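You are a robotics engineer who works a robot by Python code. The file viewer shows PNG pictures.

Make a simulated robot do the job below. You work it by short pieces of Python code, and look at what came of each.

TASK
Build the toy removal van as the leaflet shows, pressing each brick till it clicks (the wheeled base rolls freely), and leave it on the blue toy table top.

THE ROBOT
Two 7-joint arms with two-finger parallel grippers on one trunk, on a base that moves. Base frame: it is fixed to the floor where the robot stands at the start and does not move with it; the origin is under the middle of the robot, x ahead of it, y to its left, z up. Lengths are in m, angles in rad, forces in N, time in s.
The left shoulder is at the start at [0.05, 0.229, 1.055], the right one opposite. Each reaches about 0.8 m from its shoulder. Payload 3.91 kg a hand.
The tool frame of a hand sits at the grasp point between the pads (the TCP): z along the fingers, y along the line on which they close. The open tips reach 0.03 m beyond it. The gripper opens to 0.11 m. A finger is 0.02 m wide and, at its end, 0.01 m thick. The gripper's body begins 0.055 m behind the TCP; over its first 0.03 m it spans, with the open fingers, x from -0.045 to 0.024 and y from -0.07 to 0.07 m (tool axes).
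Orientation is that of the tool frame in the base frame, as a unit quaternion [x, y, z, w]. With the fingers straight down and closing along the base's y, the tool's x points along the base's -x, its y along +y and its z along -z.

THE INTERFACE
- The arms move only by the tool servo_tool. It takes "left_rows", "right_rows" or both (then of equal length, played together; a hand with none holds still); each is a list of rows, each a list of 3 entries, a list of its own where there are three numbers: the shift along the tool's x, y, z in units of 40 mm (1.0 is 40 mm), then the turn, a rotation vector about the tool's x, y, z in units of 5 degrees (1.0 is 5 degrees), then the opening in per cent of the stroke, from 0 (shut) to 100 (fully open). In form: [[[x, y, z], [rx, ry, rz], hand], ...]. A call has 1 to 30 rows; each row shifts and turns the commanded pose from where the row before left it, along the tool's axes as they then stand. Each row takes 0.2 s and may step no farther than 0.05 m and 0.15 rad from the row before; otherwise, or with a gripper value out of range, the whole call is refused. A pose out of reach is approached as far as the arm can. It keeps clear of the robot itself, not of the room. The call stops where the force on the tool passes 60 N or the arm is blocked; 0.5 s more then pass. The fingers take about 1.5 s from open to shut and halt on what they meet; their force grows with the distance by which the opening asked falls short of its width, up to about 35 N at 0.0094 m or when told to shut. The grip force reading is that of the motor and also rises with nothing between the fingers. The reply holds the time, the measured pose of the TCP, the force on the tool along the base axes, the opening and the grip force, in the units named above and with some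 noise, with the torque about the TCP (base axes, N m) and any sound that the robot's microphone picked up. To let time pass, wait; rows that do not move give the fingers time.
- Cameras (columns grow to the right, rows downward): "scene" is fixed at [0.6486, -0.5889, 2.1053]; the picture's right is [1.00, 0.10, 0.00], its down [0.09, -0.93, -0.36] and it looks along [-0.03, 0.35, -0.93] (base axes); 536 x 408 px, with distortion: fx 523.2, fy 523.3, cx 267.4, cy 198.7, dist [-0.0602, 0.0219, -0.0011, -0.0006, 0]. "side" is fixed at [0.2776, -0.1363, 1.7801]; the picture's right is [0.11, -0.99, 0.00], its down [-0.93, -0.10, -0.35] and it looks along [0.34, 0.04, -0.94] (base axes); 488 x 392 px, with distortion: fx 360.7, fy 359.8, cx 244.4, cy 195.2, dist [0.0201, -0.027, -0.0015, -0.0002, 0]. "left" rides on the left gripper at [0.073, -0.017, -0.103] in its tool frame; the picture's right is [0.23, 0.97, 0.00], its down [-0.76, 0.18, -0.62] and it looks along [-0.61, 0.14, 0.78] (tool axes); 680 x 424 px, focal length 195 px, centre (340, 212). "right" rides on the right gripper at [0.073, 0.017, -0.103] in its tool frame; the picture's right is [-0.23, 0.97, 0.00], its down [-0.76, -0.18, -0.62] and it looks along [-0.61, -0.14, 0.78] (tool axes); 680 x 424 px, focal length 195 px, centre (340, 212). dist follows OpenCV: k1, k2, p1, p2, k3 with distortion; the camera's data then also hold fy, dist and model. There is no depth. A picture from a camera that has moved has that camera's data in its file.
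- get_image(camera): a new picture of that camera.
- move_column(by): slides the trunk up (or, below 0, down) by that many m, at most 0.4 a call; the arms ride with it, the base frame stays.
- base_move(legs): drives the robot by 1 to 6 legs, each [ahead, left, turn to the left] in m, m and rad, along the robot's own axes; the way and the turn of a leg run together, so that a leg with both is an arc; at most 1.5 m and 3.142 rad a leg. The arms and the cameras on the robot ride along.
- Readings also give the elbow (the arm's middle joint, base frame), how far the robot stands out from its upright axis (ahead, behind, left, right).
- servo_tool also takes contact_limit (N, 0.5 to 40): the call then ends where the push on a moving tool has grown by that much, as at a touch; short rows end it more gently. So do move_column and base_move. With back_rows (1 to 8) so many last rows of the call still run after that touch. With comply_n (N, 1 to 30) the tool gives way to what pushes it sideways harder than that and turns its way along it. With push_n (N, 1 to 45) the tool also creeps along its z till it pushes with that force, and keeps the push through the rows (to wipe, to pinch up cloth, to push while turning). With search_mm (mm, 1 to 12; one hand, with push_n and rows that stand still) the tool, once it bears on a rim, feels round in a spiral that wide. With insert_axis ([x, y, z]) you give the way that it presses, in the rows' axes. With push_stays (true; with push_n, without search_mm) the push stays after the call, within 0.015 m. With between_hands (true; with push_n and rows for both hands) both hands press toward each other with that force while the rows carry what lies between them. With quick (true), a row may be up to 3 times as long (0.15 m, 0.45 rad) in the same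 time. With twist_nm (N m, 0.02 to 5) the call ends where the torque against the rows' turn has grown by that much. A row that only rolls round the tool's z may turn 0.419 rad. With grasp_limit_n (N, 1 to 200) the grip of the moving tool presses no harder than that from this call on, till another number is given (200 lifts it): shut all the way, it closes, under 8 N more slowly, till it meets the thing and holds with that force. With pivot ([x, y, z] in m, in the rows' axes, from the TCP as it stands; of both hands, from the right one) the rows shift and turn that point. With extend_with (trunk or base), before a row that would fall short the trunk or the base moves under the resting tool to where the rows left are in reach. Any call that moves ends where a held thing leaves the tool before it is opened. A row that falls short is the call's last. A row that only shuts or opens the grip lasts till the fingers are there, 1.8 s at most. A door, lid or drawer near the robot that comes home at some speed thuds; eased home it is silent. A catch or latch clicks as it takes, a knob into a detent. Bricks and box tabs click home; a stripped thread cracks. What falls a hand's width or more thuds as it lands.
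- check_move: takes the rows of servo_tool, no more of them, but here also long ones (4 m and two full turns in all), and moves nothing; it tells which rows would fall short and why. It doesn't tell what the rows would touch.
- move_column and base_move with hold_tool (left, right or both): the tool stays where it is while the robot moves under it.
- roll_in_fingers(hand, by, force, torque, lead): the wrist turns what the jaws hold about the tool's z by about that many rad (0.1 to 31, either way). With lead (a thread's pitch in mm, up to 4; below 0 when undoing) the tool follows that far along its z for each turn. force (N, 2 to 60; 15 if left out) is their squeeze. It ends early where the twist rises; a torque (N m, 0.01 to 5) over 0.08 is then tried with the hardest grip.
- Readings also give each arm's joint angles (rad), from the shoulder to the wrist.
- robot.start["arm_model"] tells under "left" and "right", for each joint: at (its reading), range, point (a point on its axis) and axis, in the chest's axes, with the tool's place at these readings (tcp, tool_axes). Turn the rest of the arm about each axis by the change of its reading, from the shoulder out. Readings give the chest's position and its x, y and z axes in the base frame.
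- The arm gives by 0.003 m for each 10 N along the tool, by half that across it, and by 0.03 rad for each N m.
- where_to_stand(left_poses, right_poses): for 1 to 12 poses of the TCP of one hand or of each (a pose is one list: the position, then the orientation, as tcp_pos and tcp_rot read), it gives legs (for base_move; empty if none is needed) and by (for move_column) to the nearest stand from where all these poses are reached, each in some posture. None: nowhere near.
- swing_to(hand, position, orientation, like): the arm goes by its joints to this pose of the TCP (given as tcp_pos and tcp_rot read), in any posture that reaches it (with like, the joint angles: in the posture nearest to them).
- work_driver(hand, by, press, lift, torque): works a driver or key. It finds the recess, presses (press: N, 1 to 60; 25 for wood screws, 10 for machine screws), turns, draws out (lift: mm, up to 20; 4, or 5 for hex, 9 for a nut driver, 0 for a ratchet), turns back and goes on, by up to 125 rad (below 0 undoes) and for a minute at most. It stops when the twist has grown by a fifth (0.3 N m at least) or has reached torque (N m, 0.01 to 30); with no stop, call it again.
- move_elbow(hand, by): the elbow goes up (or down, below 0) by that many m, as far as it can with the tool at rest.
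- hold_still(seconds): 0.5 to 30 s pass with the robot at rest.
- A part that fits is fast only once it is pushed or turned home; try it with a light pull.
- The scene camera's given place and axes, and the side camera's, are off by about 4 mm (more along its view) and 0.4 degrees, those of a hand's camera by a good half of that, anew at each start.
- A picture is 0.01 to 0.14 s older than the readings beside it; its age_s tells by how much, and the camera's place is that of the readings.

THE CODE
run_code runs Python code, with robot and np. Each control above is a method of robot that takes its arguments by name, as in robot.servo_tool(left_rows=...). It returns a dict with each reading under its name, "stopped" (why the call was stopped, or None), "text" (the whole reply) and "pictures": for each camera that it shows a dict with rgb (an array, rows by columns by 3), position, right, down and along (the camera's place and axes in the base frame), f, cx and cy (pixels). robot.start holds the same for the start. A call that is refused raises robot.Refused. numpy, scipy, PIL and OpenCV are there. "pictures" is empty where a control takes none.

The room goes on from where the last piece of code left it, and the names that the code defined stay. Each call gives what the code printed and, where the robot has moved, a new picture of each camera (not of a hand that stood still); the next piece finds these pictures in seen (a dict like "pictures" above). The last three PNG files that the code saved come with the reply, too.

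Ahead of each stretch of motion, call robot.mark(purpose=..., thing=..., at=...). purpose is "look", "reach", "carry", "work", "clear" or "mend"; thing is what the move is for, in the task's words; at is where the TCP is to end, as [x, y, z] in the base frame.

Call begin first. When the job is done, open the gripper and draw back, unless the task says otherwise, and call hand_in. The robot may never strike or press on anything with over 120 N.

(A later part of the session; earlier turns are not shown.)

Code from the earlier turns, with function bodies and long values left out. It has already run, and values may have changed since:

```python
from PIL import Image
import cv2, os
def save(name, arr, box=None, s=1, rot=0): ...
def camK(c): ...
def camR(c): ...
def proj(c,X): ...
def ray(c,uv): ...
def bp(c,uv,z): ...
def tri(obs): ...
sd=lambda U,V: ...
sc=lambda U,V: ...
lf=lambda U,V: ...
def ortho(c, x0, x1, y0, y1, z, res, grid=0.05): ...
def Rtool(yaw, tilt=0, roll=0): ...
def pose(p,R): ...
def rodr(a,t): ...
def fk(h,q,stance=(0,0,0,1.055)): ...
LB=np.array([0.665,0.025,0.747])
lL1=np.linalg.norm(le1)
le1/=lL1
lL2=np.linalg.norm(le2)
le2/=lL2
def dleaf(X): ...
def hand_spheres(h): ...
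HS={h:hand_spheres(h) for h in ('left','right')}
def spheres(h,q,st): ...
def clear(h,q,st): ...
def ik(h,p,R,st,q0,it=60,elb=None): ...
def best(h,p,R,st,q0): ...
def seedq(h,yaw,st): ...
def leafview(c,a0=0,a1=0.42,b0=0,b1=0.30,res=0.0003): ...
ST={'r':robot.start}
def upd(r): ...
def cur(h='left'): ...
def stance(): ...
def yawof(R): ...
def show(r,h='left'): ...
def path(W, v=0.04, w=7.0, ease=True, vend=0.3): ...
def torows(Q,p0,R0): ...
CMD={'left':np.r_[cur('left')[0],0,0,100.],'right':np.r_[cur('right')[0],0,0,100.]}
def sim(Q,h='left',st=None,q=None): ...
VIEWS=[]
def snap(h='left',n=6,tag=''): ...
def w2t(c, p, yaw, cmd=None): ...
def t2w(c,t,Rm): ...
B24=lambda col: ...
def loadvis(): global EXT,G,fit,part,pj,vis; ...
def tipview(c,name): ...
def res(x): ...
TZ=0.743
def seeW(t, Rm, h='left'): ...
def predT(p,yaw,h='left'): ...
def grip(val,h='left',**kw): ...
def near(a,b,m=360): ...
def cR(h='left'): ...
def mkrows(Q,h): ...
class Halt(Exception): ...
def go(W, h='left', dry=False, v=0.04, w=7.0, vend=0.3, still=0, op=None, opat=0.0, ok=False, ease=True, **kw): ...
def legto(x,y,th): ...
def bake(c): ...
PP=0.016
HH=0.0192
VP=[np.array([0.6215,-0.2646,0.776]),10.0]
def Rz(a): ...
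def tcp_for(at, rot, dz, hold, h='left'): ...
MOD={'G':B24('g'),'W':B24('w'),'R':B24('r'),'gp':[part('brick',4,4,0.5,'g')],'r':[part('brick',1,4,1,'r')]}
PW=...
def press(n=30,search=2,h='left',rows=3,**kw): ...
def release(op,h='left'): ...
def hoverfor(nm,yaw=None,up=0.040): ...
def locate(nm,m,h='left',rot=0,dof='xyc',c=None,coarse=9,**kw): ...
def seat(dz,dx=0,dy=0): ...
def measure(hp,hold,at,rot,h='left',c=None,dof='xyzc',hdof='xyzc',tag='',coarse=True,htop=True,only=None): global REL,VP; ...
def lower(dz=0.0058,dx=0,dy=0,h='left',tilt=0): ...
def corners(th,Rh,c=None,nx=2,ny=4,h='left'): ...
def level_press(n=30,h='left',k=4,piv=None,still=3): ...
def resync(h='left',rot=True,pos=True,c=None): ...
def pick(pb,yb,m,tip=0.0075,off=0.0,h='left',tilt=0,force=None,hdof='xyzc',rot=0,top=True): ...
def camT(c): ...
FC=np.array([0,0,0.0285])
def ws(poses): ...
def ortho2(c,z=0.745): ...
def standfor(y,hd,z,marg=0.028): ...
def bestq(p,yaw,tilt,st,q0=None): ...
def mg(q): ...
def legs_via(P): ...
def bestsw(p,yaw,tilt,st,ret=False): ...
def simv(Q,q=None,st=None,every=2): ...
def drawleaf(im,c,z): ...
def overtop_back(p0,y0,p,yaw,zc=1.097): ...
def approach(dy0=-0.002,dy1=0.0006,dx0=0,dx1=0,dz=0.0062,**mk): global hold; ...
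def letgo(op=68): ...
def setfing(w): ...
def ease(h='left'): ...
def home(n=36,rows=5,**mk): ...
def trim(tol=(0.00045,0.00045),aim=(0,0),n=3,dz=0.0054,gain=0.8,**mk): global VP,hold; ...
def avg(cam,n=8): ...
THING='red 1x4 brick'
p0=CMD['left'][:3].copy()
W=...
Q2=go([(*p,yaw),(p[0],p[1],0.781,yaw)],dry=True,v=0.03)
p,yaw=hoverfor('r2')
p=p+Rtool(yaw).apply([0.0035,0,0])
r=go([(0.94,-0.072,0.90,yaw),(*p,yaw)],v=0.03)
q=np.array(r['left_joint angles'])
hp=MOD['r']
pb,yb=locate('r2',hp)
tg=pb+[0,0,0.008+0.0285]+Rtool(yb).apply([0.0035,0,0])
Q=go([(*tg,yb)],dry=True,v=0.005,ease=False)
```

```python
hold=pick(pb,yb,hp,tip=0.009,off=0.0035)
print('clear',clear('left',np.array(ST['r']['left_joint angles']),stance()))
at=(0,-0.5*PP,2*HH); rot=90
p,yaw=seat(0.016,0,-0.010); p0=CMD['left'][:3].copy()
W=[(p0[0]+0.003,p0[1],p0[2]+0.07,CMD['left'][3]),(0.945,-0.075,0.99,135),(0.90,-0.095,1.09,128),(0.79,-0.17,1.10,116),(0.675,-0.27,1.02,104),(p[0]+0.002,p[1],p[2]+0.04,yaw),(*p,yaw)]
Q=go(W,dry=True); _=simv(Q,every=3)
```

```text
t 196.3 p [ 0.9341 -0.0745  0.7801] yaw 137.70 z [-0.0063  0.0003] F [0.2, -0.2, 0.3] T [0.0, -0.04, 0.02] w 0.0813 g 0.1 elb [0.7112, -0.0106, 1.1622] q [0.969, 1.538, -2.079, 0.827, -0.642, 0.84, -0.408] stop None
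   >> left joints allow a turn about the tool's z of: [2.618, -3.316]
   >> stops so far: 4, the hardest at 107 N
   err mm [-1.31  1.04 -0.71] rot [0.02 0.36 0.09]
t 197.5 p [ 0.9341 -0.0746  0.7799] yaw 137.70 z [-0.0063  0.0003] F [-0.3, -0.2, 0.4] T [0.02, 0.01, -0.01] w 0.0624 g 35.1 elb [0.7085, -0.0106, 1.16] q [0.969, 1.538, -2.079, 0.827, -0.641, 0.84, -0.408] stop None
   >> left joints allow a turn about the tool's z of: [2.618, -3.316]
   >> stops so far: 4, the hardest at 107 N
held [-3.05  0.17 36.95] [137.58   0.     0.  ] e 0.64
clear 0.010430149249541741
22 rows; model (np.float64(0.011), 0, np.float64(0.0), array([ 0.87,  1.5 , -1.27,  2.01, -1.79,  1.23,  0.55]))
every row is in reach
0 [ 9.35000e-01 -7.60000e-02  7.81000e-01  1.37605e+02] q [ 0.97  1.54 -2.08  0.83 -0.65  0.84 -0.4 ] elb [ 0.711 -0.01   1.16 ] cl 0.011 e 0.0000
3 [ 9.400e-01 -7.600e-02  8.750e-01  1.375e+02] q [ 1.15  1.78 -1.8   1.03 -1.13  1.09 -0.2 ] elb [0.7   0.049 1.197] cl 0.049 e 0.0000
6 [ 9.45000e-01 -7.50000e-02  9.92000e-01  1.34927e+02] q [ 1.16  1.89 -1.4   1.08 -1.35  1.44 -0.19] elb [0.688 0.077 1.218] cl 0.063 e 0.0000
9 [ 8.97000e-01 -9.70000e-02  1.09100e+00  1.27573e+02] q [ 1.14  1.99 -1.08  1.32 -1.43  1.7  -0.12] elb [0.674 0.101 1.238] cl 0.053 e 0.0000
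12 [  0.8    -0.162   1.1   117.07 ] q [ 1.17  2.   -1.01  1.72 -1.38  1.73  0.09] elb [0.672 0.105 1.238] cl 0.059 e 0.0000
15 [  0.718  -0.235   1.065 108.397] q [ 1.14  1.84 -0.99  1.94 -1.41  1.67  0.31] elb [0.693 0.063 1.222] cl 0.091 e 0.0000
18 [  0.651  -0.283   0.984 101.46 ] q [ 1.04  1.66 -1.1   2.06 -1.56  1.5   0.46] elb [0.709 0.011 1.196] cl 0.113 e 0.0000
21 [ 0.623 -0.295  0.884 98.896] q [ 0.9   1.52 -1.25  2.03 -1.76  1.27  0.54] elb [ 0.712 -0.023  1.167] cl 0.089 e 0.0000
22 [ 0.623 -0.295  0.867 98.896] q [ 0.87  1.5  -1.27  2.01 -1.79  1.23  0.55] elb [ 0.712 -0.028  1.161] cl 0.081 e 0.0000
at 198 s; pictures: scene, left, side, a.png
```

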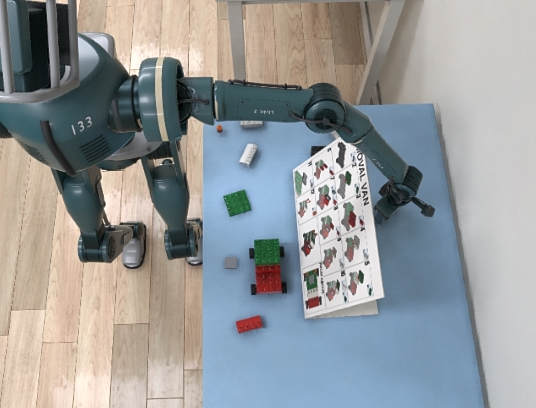

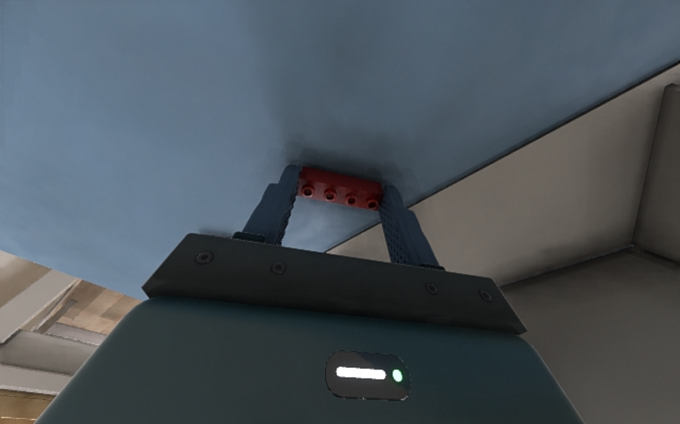

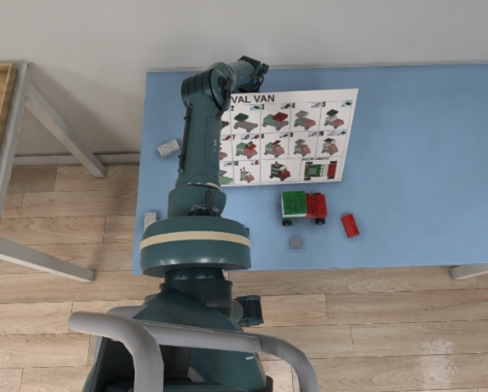

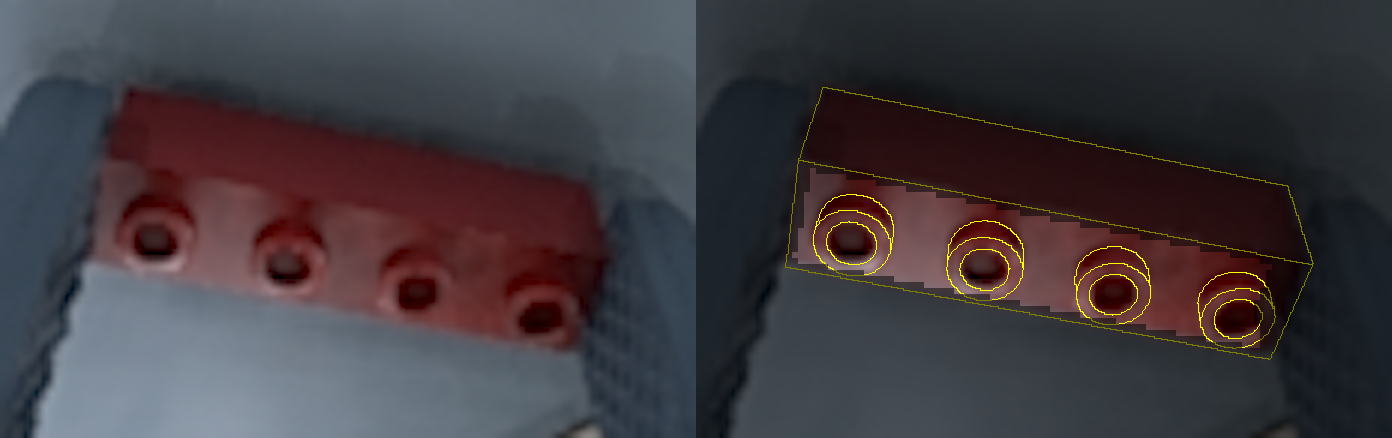

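```python
robot.mark(purpose='carry',thing=THING,at=list(p))
go(W)
hold0=hold
hold=measure(hp,hold,at,rot,tag=THING+' hover',coarse=9)
```

```text
t 202.5 p [ 0.6233 -0.2965  0.8659] yaw 98.92 z [-0.0013 -0.0015] F [0.4, 0.0, 0.0] T [0.01, -0.02, -0.01] w 0.0624 g 34.8 elb [0.7121, -0.0261, 1.1577] q [0.747, 1.499, -1.141, 2.014, -1.794, 1.237, 0.545] stop None
   >> left joints allow a turn about the tool's z of: [3.491, -2.443]
   >> stops so far: 4, the hardest at 107 N
   err mm [ 0.41 -1.48 -1.45] rot [-0.09  0.07  0.03]
van [ 0.6214 -0.2705  0.7767] [8.9 0.  0. ] moved [1.95 3.76 0.66] e 0.64
held [-3.16  0.41 37.32] e 0.55  off its seat (van axes, mm) [ -2.76 -13.31  14.97] angles [0.08 0.   0.  ]
at 202 s; pictures: scene, left, side, a.png, b.png
```

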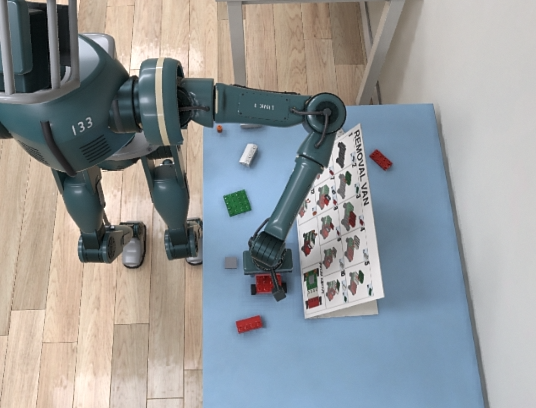

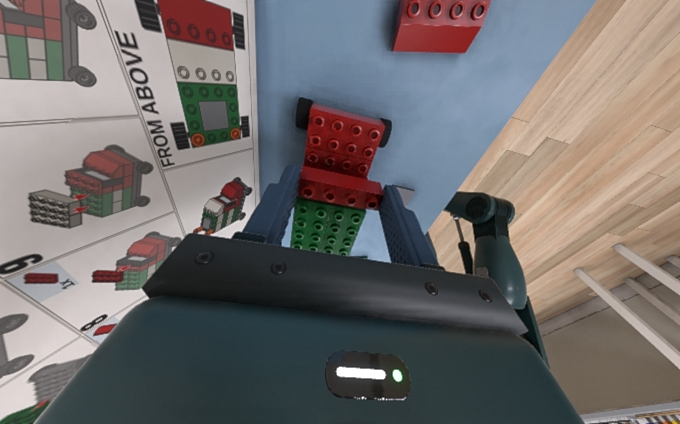

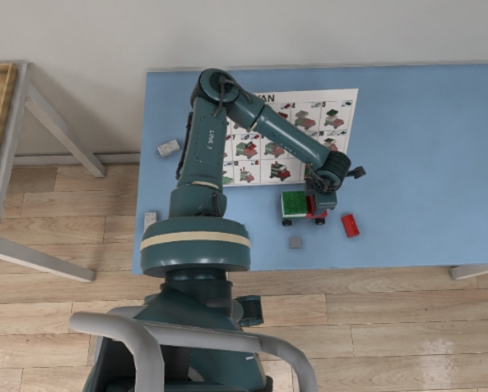

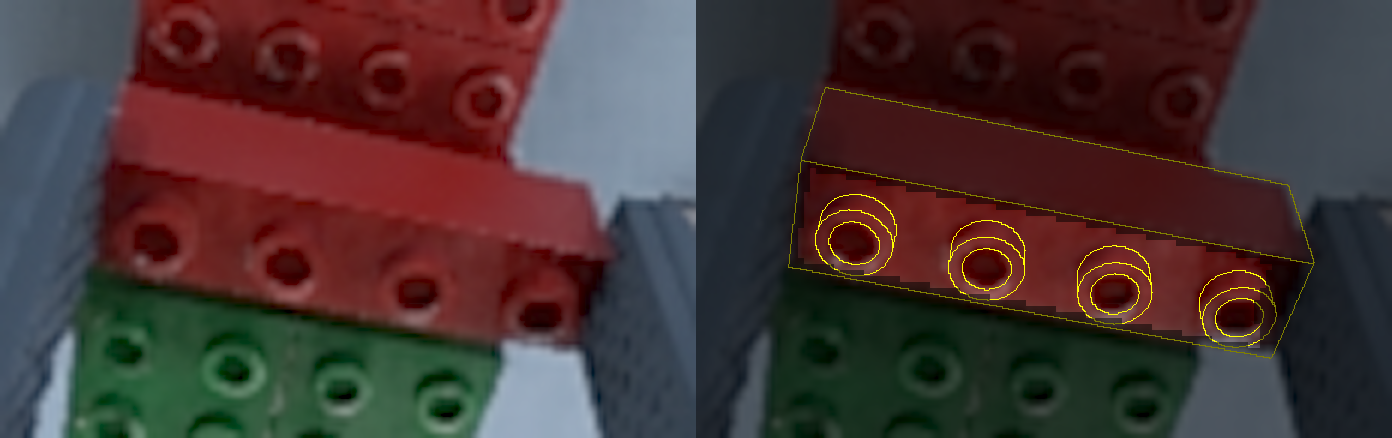

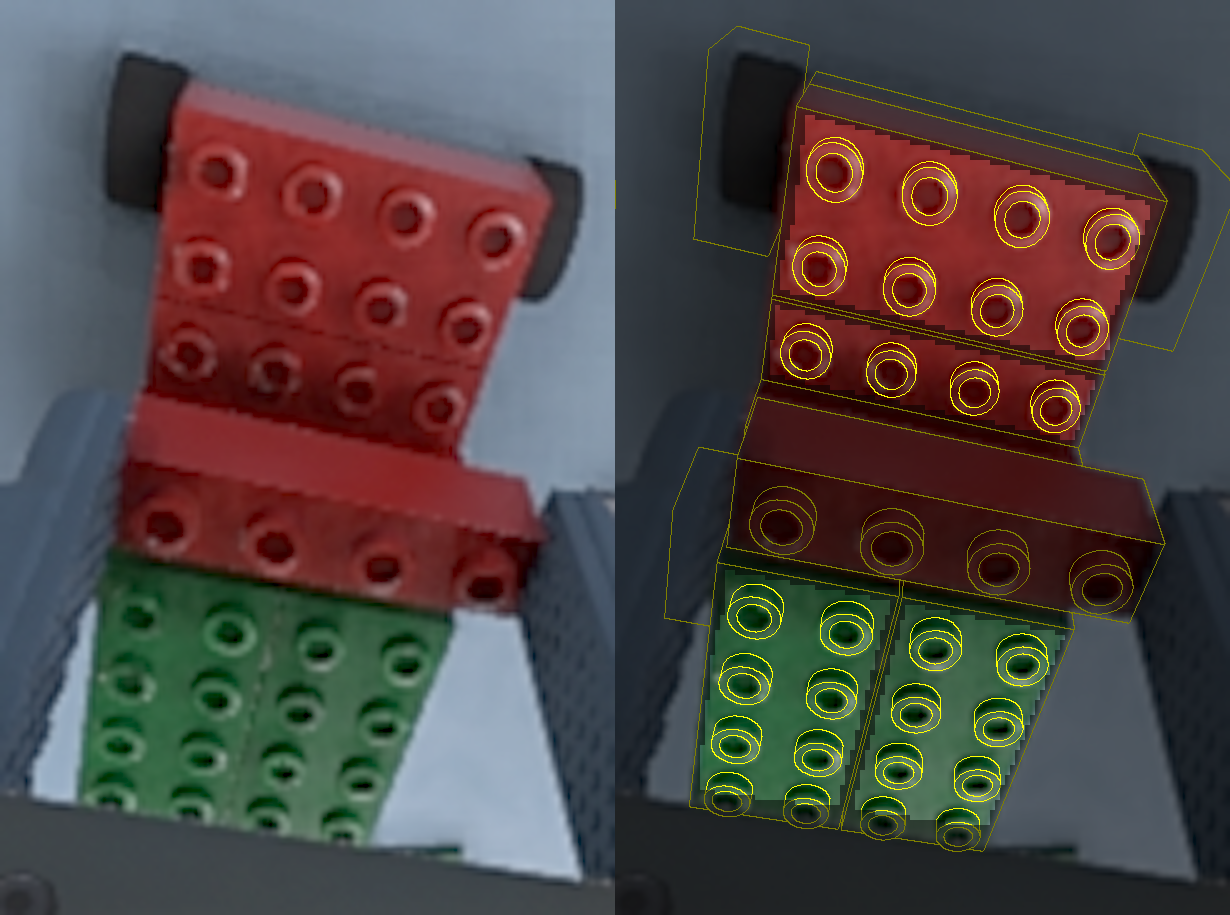

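```python
hold=(np.array([-0.00312,0.00015,0.0372]),hold[1])
approach(-0.003,0.0007,dz=0.006,hdof='')
if trim(tol=(.0004,.00045),aim=(0,0.0002),n=3,hdof='',dz=0.0056): ok=home(30,6,hdof='')
```

```text
t 204.1 p [ 0.6243 -0.2817  0.8581] yaw 98.92 z [-0.0013 -0.0015] F [-0.6, 0.7, -0.7] T [0.03, 0.0, 0.01] w 0.0624 g 34.6 elb [0.7151, -0.0173, 1.1629] q [0.716, 1.536, -1.162, 2.042, -1.806, 1.185, 0.55] stop None
   >> left joints allow a turn about the tool's z of: [3.491, -2.443]
   >> stops so far: 4, the hardest at 107 N
   err mm [ 1.12 -0.94 -0.16] rot [-0.09  0.07  0.1 ]
van [ 0.6211 -0.2704  0.7751] [8.86 0.   0.  ] moved [-0.28  0.06 -1.56] e 0.61
held [-3.12  0.15 37.2 ] e 0.00  off its seat (van axes, mm) [0.27 0.6  7.56] angles [0.05 0.   0.  ]
t 205.5 p [ 0.6239 -0.2833  0.851 ] yaw 99.17 z [-0.0006 -0.01  ] F [0.7, -0.8, 28.8] T [0.21, 0.06, 0.03] w 0.0624 g 34.9 elb [0.7131, -0.0201, 1.1608] q [0.702, 1.518, -1.168, 2.019, -1.824, 1.164, 0.55] stop None
   >> left joints allow a turn about the tool's z of: [3.491, -2.443]
   >> heard: click
   >> stops so far: 4, the hardest at 107 N
   moved mm [-0.4 -1.6 -7.1] [0.47, -0.16, 16.33]
van [ 0.6208 -0.2717  0.7757] [8.75 0.   0.  ] moved [-0.34 -1.29  0.58] e 0.62
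held [-3.12  0.15 37.2 ] e 0.00  off its seat (van axes, mm) [ 0.18  0.31 -0.12] angles [0.15 0.   0.  ]
CLICK
at 206 s; pictures: scene, left, side, b.png
```

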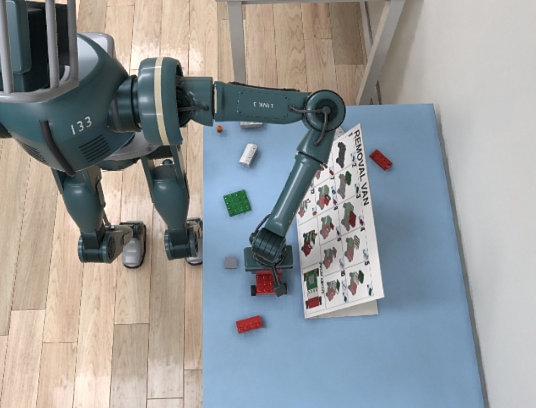

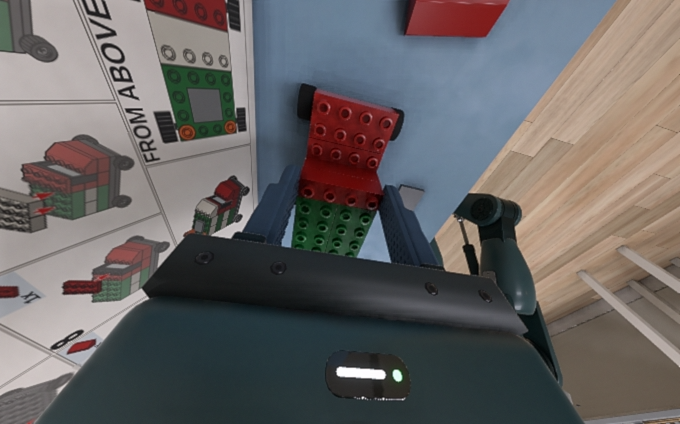

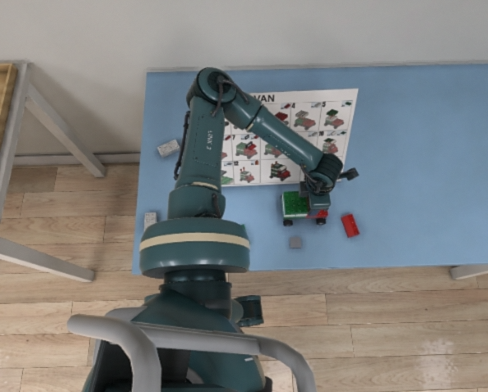

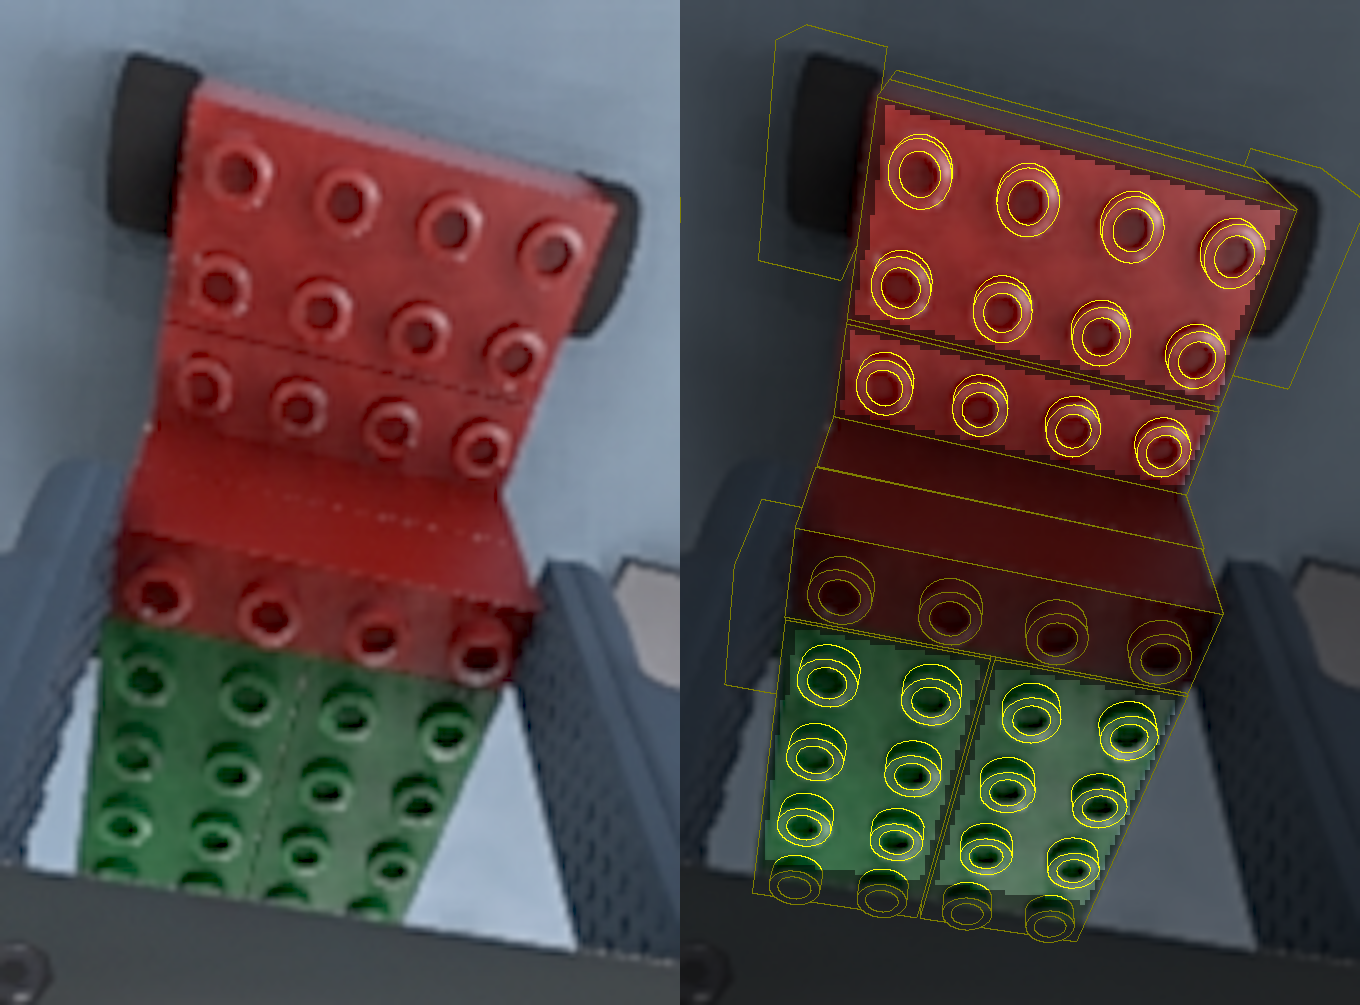

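```python
letgo(68)
print([(i,v['tag']) for i,v in enumerate(VIEWS)][-28:])
```

```text
t 206.1 p [ 0.6239 -0.2819  0.8514] yaw 99.17 z [-0.0021 -0.0087] F [0.7, -0.2, 2.2] T [0.0, -0.01, 0.06] w 0.0624 g 35.0 elb [0.7127, -0.021, 1.162] q [0.7, 1.527, -1.168, 2.033, -1.826, 1.164, 0.555] stop None
   >> left joints allow a turn about the tool's z of: [3.491, -2.443]
   >> stops so far: 4, the hardest at 107 N
   moved mm [0.  1.4 0.4] [0.33, 0.0, 13.92]
t 207.1 p [ 0.6237 -0.2819  0.8516] yaw 99.08 z [-0.0037 -0.0074] F [-0.1, 0.0, -0.4] T [0.01, -0.03, -0.02] w 0.0744 g 0.1 elb [0.7123, -0.0191, 1.1622] q [0.7, 1.525, -1.168, 2.033, -1.826, 1.166, 0.557] stop None
   >> left joints allow a turn about the tool's z of: [3.491, -2.443]
   >> stops so far: 4, the hardest at 107 N
[(60, 'green 2x4 brick pressed'), (61, 'green 2x4 brick pressed'), (62, 'G2 check'), (63, 'green 2x4 brick pressed'), (64, 'green 2x4 brick eased'), (65, 'G2 pull'), (66, 'G4 hover'), (67, 'green 2x4 brick gripped'), (68, 'green 2x4 brick hover'), (69, 'green 2x4 brick low'), (70, 'green 2x4 brick trim'), (71, 'green 2x4 brick trim'), (72, 'green 2x4 brick pressed'), (73, 'r1 hover'), (74, 'red 1x4 brick gripped'), (75, 'red 1x4 brick hover'), (76, 'red 1x4 brick low'), (77, 'red 1x4 brick trim'), (78, 'red 1x4 brick trim'), (79, 'red 1x4 brick trim'), (80, 'red 1x4 brick trim'), (81, 'red 1x4 brick pressed'), (82, 'behind leaflet high'), (83, 'r2 hover'), (84, 'red 1x4 brick gripped'), (85, 'red 1x4 brick hover'), (86, 'red 1x4 brick low'), (87, 'red 1x4 brick pressed')]
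at 207 s; pictures: scene, left, side
```

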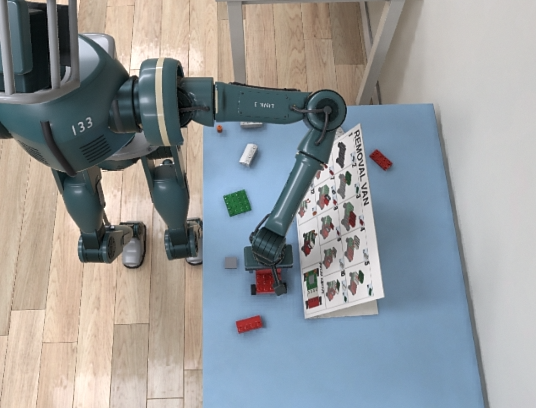

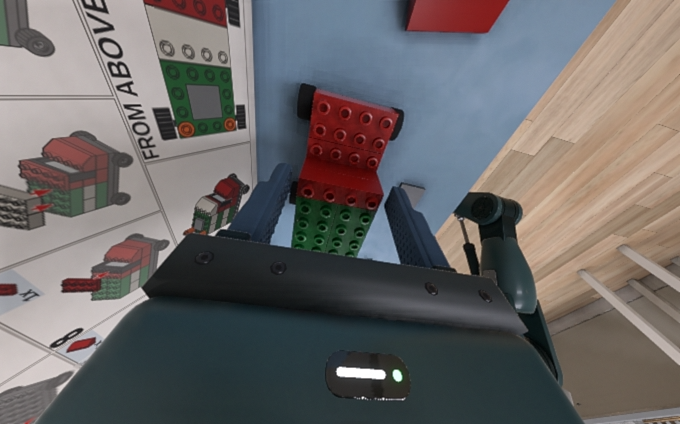

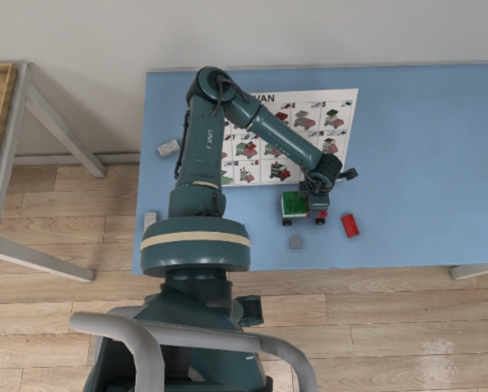

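```python
wp=np.array([0.745,0.088,TZ+0.02])
L=[]
for i,v in enumerate(VIEWS):
    uv=proj(v,wp)[0]; d=np.linalg.norm(wp-v['position']); z=(wp-v['position'])@np.array(v['along'])
    if z>0 and 10<uv[0]<670 and 10<uv[1]<290: L.append((round(z,3),i,v['tag'],np.round(uv)))
print(sorted(L,key=lambda a:a[0])[:14])
def crop(v,X,r=45,s=6,gam=0.55):
    u=np.round(proj(v,X)[0]).astype(int); im=np.pad(v['rgb'],((100,100),(100,100),(0,0)))[u[1]+100-r:u[1]+100+r,u[0]+100-r:u[0]+100+r]
    return cv2.resize((255*(im/255.)**gam).astype(np.uint8),None,fx=s,fy=s,interpolation=cv2.INTER_CUBIC)
Image.fromarray(np.hstack([crop(VIEWS[73],wp,60,5),crop(VIEWS[74],wp,60,5)])).save('a.png')
Image.fromarray(np.hstack([crop(VIEWS[82],wp,40,8),crop(avg('side',8),wp,40,8)])).save('b.png')
```

```text
[(np.float64(0.163), 74, 'red 1x4 brick gripped', array([ 95., 230.])), (np.float64(0.186), 73, 'r1 hover', array([126., 205.])), (np.float64(0.26), 36, 'W1 hover', array([185., 274.])), (np.float64(0.262), 6, 'after base', array([626., 184.])), (np.float64(0.277), 30, 'R2 hover', array([428., 283.])), (np.float64(0.278), 49, 'G2 hover', array([404., 288.])), (np.float64(0.336), 38, 'W1 over van', array([200., 287.])), (np.float64(0.338), 64, 'green 2x4 brick eased', array([487., 282.])), (np.float64(0.339), 61, 'green 2x4 brick pressed', array([490., 283.])), (np.float64(0.339), 62, 'G2 check', array([490., 283.])), (np.float64(0.34), 63, 'green 2x4 brick pressed', array([490., 282.])), (np.float64(0.342), 60, 'green 2x4 brick pressed', array([488., 281.])), (np.float64(0.342), 65, 'G2 pull', array([485., 280.])), (np.float64(0.343), 53, 'green 2x4 brick trim', array([484., 279.]))]
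at 207 s; pictures: a.png, b.png
```

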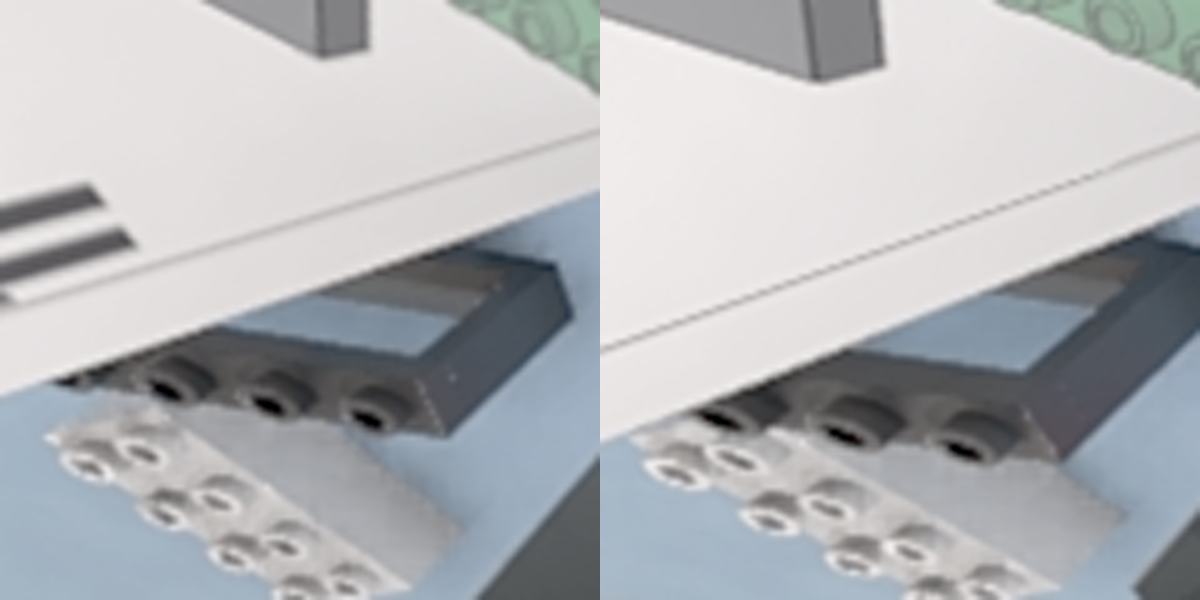

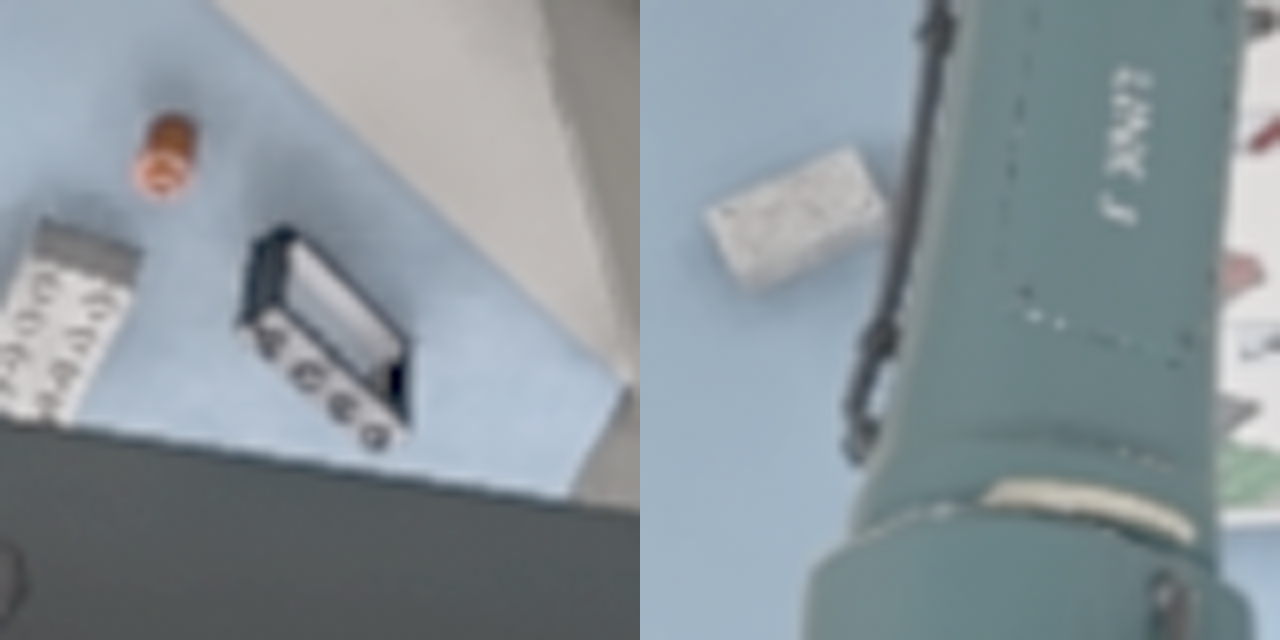

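```python
def unc(v,X,r,s,pts):
    u=np.round(proj(v,X)[0]).astype(int); return [np.array(p_)/s+u-r for p_ in pts]
a73=unc(VIEWS[73],wp,60,5,[(368,418),(265,402),(165,390)])
a74=unc(VIEWS[74],wp,60,5,[(365,445),(245,432),(125,418)])
a82=unc(VIEWS[82],wp,40,8,[(375,435),(343,407),(308,377),(272,343)])
for k in range(3): print(tri([(VIEWS[73],a73[k]),(VIEWS[74],a74[k]),(VIEWS[82],a82[k])]))
print(bp(VIEWS[82],a82,TZ+2*HH+0.0044)); print(bp(VIEWS[73],a73,TZ+2*HH+0.0044))
print(LB,le1,le2,lL1,lL2)
# leaflet left edge overlay
ims=[]
for i in (73,82):
    v=VIEWS[i]; im=cv2.resize(v['rgb'],None,fx=2,fy=2,interpolation=cv2.INTER_CUBIC)
    for b in np.linspace(0,lL2,31):
        X=LB+b*le2
        if (X-v['position'])@np.array(v['along'])>0.02:
            u=proj(v,X)[0]*2; cv2.circle(im,tuple(int(x) for x in u),2,(255,255,0),-1)
    ims.append(im)
Image.fromarray(ims[0]).save('a.png'); Image.fromarray(ims[1]).save('b.png'); print(HS['left'])
```

```text
(array([0.71688278, 0.08693385, 0.78658517]), [array([ 0.2, -1. ]), array([-0.1, -0.7]), array([-0.3,  0.5])])
(array([0.73237494, 0.08797944, 0.78698389]), [array([ 0.4, -0.6]), array([-0.4, -0.9]), array([-0.2,  0.5])])
(array([0.74783657, 0.08982076, 0.7869415 ]), [array([ 0.3, -0.8]), array([-0.2, -0.7]), array([-0.3,  0.5])])
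[[0.71743082 0.08586469 0.7858    ]
 [0.73235822 0.08739108 0.7858    ]
 [0.7478986  0.08914316 0.7858    ]
 [0.76434809 0.09018284 0.7858    ]]
[[0.71824311 0.08938285 0.7858    ]
 [0.73435761 0.09051334 0.7858    ]
 [0.74992993 0.09255864 0.7858    ]]
[0.665 0.025 0.747] [ 0.15907426 -0.98726662  0.        ] [0.49095683 0.07910588 0.86758495] 0.41741510514115326 0.29968246802821097
[[ 0.     -0.05   -0.075   0.027 ]
 [ 0.     -0.05   -0.095   0.027 ]
 [ 0.     -0.025  -0.075   0.027 ]
 [ 0.     -0.025  -0.095   0.027 ]
 [ 0.      0.     -0.075   0.027 ]
 [ 0.      0.     -0.095   0.027 ]
 [ 0.      0.025  -0.075   0.027 ]
 [ 0.      0.025  -0.095   0.027 ]
 [ 0.      0.05   -0.075   0.027 ]
 [ 0.      0.05   -0.095   0.027 ]
 [ 0.      0.     -0.13    0.04  ]
 [ 0.      0.     -0.16    0.04  ]
 [ 0.      0.     -0.19    0.047 ]
 [ 0.073  -0.017  -0.108   0.024 ]
 [ 0.05   -0.012  -0.125   0.015 ]
 [-0.03    0.     -0.1     0.022 ]
 [ 0.     -0.0435 -0.04    0.0115]
 [ 0.     -0.0435 -0.02    0.0115]
 [ 0.     -0.0435  0.      0.0115]
 [ 0.     -0.0435  0.02    0.0115]
 [ 0.      0.0435 -0.04    0.0115]
 [ 0.      0.0435 -0.02    0.0115]
 [ 0.      0.0435  0.      0.0115]
 [ 0.      0.0435  0.02    0.0115]]
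at 207 s; pictures: a.png, b.png
```

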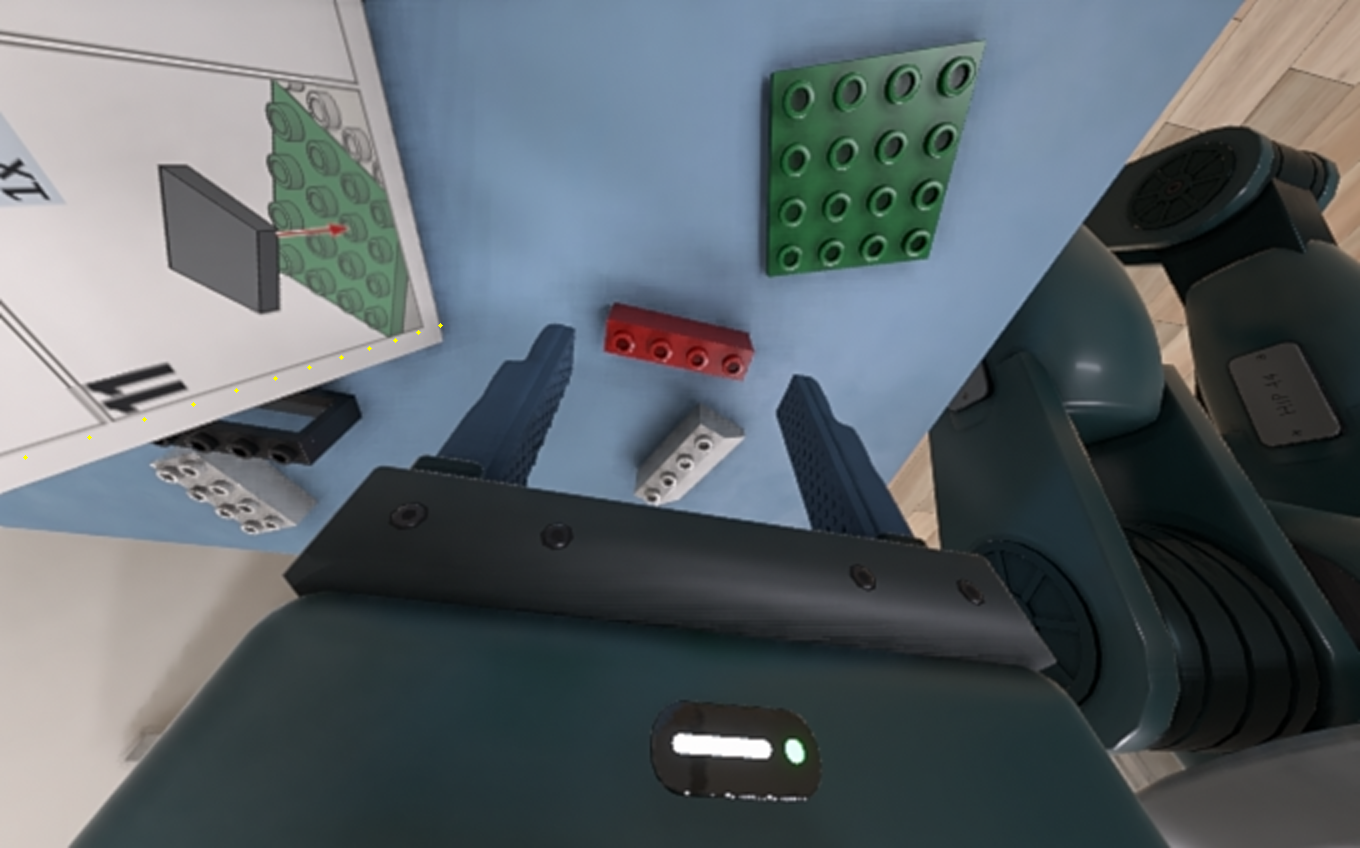

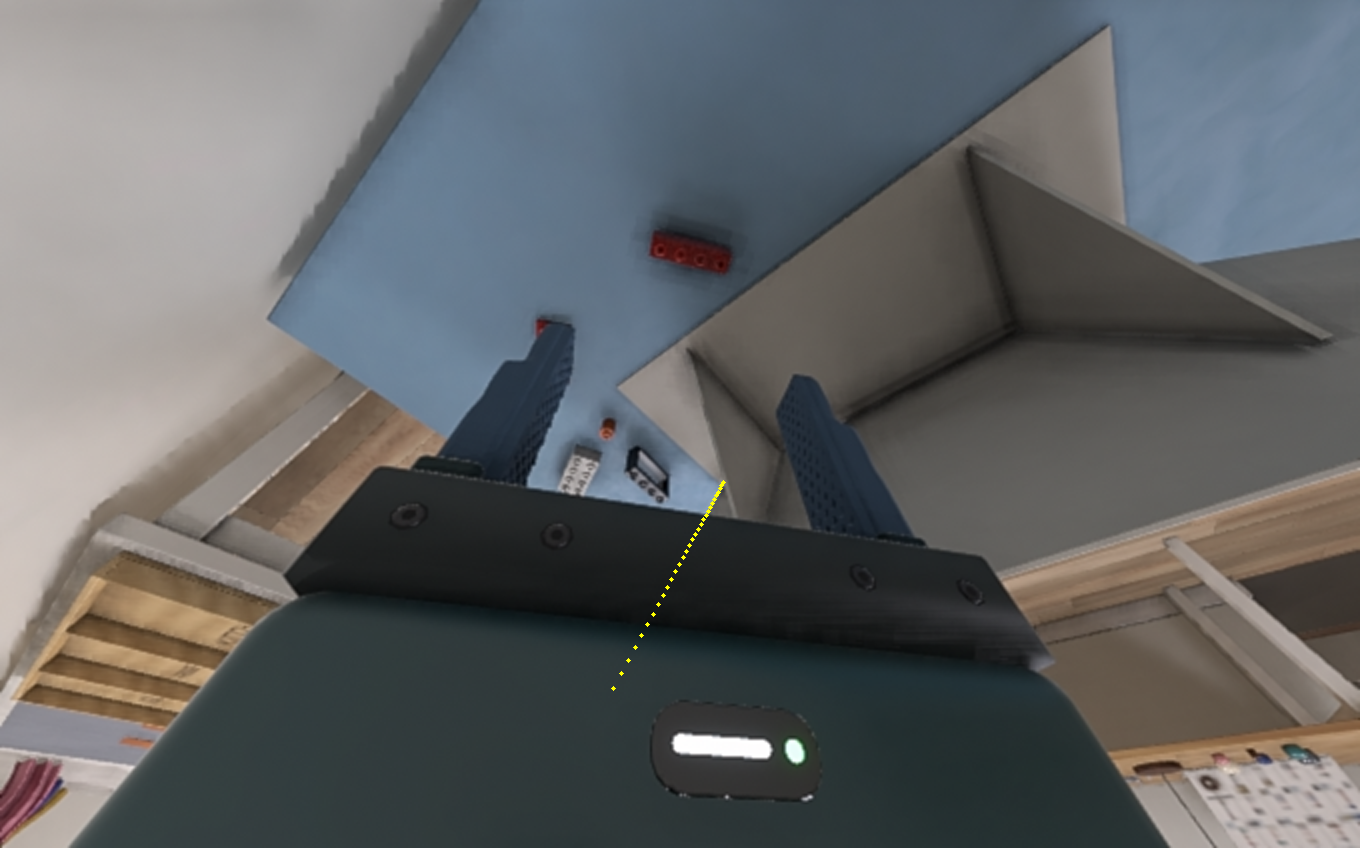

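```python
print(tri([(VIEWS[73],(220.6,171)),(VIEWS[82],(362,242)),(VIEWS[74],(202.5,191))]))
# edge plane: intersect rays along the seen edge with the sheet's plane
nrm=np.cross(le1,le2)
for i,pts in ((73,[(220.6,171),(150,194),(75,220),(0,246)]),(74,[(202.5,191),(100,230),(0,270)])):
    v=VIEWS[i]; o=np.array(v['position']); d=ray(v,pts); X=o+d*(((LB-o)@nrm)/(d@nrm))[:,None]
    print(i,np.round((X-LB)@le1,4),np.round((X-LB)@le2,3))
print(Rtool(-85,12).apply([0,0,1]),Rtool(-85,0).apply([1,0,0]))
```

```text
(array([0.66301779, 0.02836888, 0.75013183]), [array([ 0.3, -2.6]), array([-0.9,  1.2]), array([-0.3, -1.8])])
73 [-0.0076 -0.0063 -0.0064 -0.0065] [0.001 0.055 0.092 0.117]
74 [-0.0071 -0.0059 -0.0061] [0.001 0.06  0.093]
[-0.0181207   0.20712052 -0.9781476 ] [-0.08715574  0.9961947   0.        ]
at 207 s; pictures: none, as the robot has not moved
```

```python
LB=LB-0.0063*le1; lL1=lL1+0.0063
def dleaf(X):
    d=X-LB; a=np.clip(d@le1,0,lL1+.004); b=np.clip(d@le2,0,lL2+.003)
    return np.linalg.norm(d-np.outer(a,le1)-np.outer(b,le2),axis=1)
HS0=HS['left'].copy()
HS['left']=np.vstack([HS0,[[-0.04,y,z,0.005] for y in np.linspace(-0.06,0.06,9) for z in (-0.06,-0.08)]])
PW['win']=(0.7405,0.089,-84.7)
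TL=-13
def tcpw(pb,yb,tip,off,tilt): return np.array(pb)+[0,0,tip]+Rtool(yb).apply([off,0,0])-Rtool(yb,tilt).apply(FC)
g=tcpw((0.7405,0.089,TZ),-84.7,0.024,-0.005,TL); hv=g-Rtool(-84.7,TL).apply([0,0,0.04]); print(g,hv)
p0=CMD['left'][:3].copy(); y0=CMD['left'][3]
for W in ([(p0[0],p0[1],0.89,y0,0),(0.64,-0.18,0.93,60,0),(0.63,-0.03,0.90,5,-4),(0.655,0.10,0.88,-50,-9),(0.71,0.135,0.86,-78,TL),(*hv,-84.7,TL),(*g,-84.7,TL)],
          [(p0[0],p0[1],0.89,y0,0),(0.67,-0.2,1.0,70,0),(0.73,-0.05,1.07,20,-4),(0.75,0.11,1.03,-35,-9),(0.745,0.15,0.92,-75,TL),(*hv,-84.7,TL),(*g,-84.7,TL)]):
    Q=go(W,dry=True,w=8.3); _=simv(Q,every=2)
```

```text
[0.74036966 0.09040507 0.79476955] [0.7395385  0.09936464 0.83374435]
27 rows; model (np.float64(0.017), 27, np.float64(0.0), array([ 0.84,  2.12, -2.38,  1.73, -2.81, -0.31, -2.33]))
every row is in reach
0 [ 0.624 -0.282  0.852 98.82 ] q [ 0.7   1.52 -1.16  2.03 -1.82  1.18  0.55] elb [ 0.713 -0.021  1.161] cl 0.071 e 0.0000
2 [ 0.625 -0.275  0.904 96.168] q [ 0.77  1.62 -1.1   2.12 -1.72  1.27  0.48] elb [ 0.711 -0.002  1.185] cl 0.094 e 0.0000
4 [ 0.634 -0.233  0.923 80.007] q [ 0.76  1.81 -1.13  2.22 -1.65  1.19  0.14] elb [0.7   0.037 1.226] cl 0.093 e 0.0000
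6 [ 0.64  -0.19   0.93  63.846] q [ 0.76  1.98 -1.2   2.3  -1.61  1.08 -0.22] elb [0.681 0.071 1.263] cl 0.090 e 0.0000
8 [ 0.639 -0.146  0.927 47.692] q [ 0.75  2.13 -1.32  2.37 -1.63  0.96 -0.57] elb [0.659 0.096 1.292] cl 0.091 e 0.0000
10 [ 0.635 -0.101  0.917 31.576] q [ 0.72  2.24 -1.46  2.44 -1.72  0.83 -0.88] elb [0.637 0.112 1.316] cl 0.092 e 0.0000
12 [ 0.631 -0.057  0.906 15.489] q [ 0.68  2.34 -1.63  2.49 -1.89  0.68 -1.14] elb [0.619 0.121 1.336] cl 0.093 e 0.0000
14 [ 0.63  -0.016  0.898 -0.612] q [ 0.63  2.41 -1.8   2.49 -2.07  0.51 -1.4 ] elb [0.602 0.124 1.353] cl 0.081 e 0.0000
16 [  0.635   0.027   0.892 -16.718] q [ 0.59  2.46 -1.97  2.44 -2.26  0.31 -1.65] elb [0.591 0.123 1.367] cl 0.069 e 0.0000
18 [  0.643   0.066   0.887 -32.815] q [ 0.58  2.47 -2.12  2.35 -2.45  0.12 -1.85] elb [0.585 0.124 1.37 ] cl 0.071 e 0.0000
20 [  0.654   0.098   0.881 -48.889] q [ 0.61  2.47 -2.24  2.23 -2.63 -0.04 -2.03] elb [0.584 0.132 1.364] cl 0.078 e 0.0000
22 [  0.677   0.123   0.872 -64.85 ] q [ 0.67  2.44 -2.31  2.07 -2.78 -0.22 -2.18] elb [0.589 0.141 1.35 ] cl 0.075 e 0.0000
24 [  0.72    0.128   0.855 -80.615] q [ 0.71  2.31 -2.32  1.84 -2.84 -0.39 -2.32] elb [0.618 0.133 1.323] cl 0.057 e 0.0000
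26 [  0.74    0.092   0.811 -84.7  ] q [ 0.77  2.15 -2.32  1.76 -2.82 -0.33 -2.32] elb [0.649 0.118 1.284] cl 0.019 e 0.0000
27 [  0.74    0.09    0.795 -84.7  ] q [ 0.84  2.12 -2.38  1.73 -2.81 -0.31 -2.33] elb [0.654 0.12  1.269] cl 0.017 e 0.0000
28 rows; model (np.float64(-0.024), 27, np.float64(0.2214), array([ 1.62,  2.55, -2.22,  1.75, -1.53,  0.84, -2.98]))
left hand would fall short: row 15, 16, 17, 18, 19, 20, 21, 22, 23, 24 (row 15: joint 2, 6 at its end (1 is at the shoulder); short by 0.018 m and 0.087 rad; another posture of the arm reaches the last pose; with extend_with the robot looks for a place from which the rows are in reach)
0 [ 0.624 -0.282  0.852 98.82 ] q [ 0.7   1.52 -1.16  2.03 -1.82  1.18  0.55] elb [ 0.713 -0.021  1.161] cl 0.071 e 0.0000
2 [ 0.625 -0.279  0.907 97.862] q [ 0.78  1.61 -1.09  2.11 -1.71  1.29  0.51] elb [ 0.712 -0.004  1.183] cl 0.097 e 0.0000
4 [ 0.649 -0.239  0.967 83.508] q [ 0.84  1.85 -1.05  2.18 -1.53  1.31  0.12] elb [0.696 0.048 1.233] cl 0.102 e 0.0000
6 [ 0.674 -0.192  1.006 67.195] q [ 0.9   2.07 -1.07  2.21 -1.39  1.31 -0.36] elb [0.666 0.099 1.27 ] cl 0.098 e 0.0000
8 [ 0.697 -0.143  1.038 50.909] q [ 0.99  2.25 -1.11  2.19 -1.3   1.36 -0.84] elb [0.631 0.142 1.288] cl 0.094 e 0.0000
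10 [ 0.718 -0.094  1.062 34.676] q [ 1.07  2.4  -1.16  2.17 -1.28  1.43 -1.29] elb [0.596 0.177 1.291] cl 0.090 e 0.0000
12 [ 0.731 -0.045  1.07  18.439] q [ 1.17  2.53 -1.23  2.15 -1.31  1.46 -1.73] elb [0.562 0.206 1.282] cl 0.085 e 0.0000
14 [0.74  0.008 1.065 2.187] q [ 1.7   2.55 -1.31  2.13 -1.57  1.85 -2.14] elb [0.554 0.23  1.155] cl 0.069 e 0.0077
16 [  0.746   0.061   1.053 -14.06 ] q [ 1.96  2.55 -1.3   2.09 -1.74  1.99 -2.65] elb [0.556 0.215 1.093] cl 0.040 e 0.0550
18 [  0.75    0.102   1.035 -30.303] q [ 2.04  2.55 -1.27  2.04 -1.79  1.99 -2.98] elb [0.557 0.208 1.075] cl 0.036 e 0.0945
20 [  0.749   0.125   1.011 -46.527] q [ 2.    2.55 -1.32  2.02 -1.73  1.9  -2.98] elb [0.557 0.211 1.082] cl 0.024 e 0.1371
22 [  0.748   0.143   0.969 -62.734] q [ 1.85  2.55 -1.5   2.03 -1.62  1.63 -2.98] elb [0.556 0.222 1.115] cl -0.005 e 0.1956
24 [  0.744   0.144   0.902 -78.078] q [ 1.5   2.55 -1.91  1.92 -1.48  1.09 -2.98] elb [0.553 0.231 1.191] cl -0.014 e 0.2094
26 [  0.74    0.101   0.838 -84.659] q [ 1.55  2.55 -2.1   1.84 -1.51  0.92 -2.98] elb [0.552 0.232 1.176] cl -0.023 e 0.2133
28 [  0.74    0.09    0.795 -84.7  ] q [ 1.62  2.55 -2.22  1.75 -1.53  0.84 -2.98] elb [0.551 0.232 1.156] cl -0.022 e 0.2214
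at 207 s; pictures: scene, side
```

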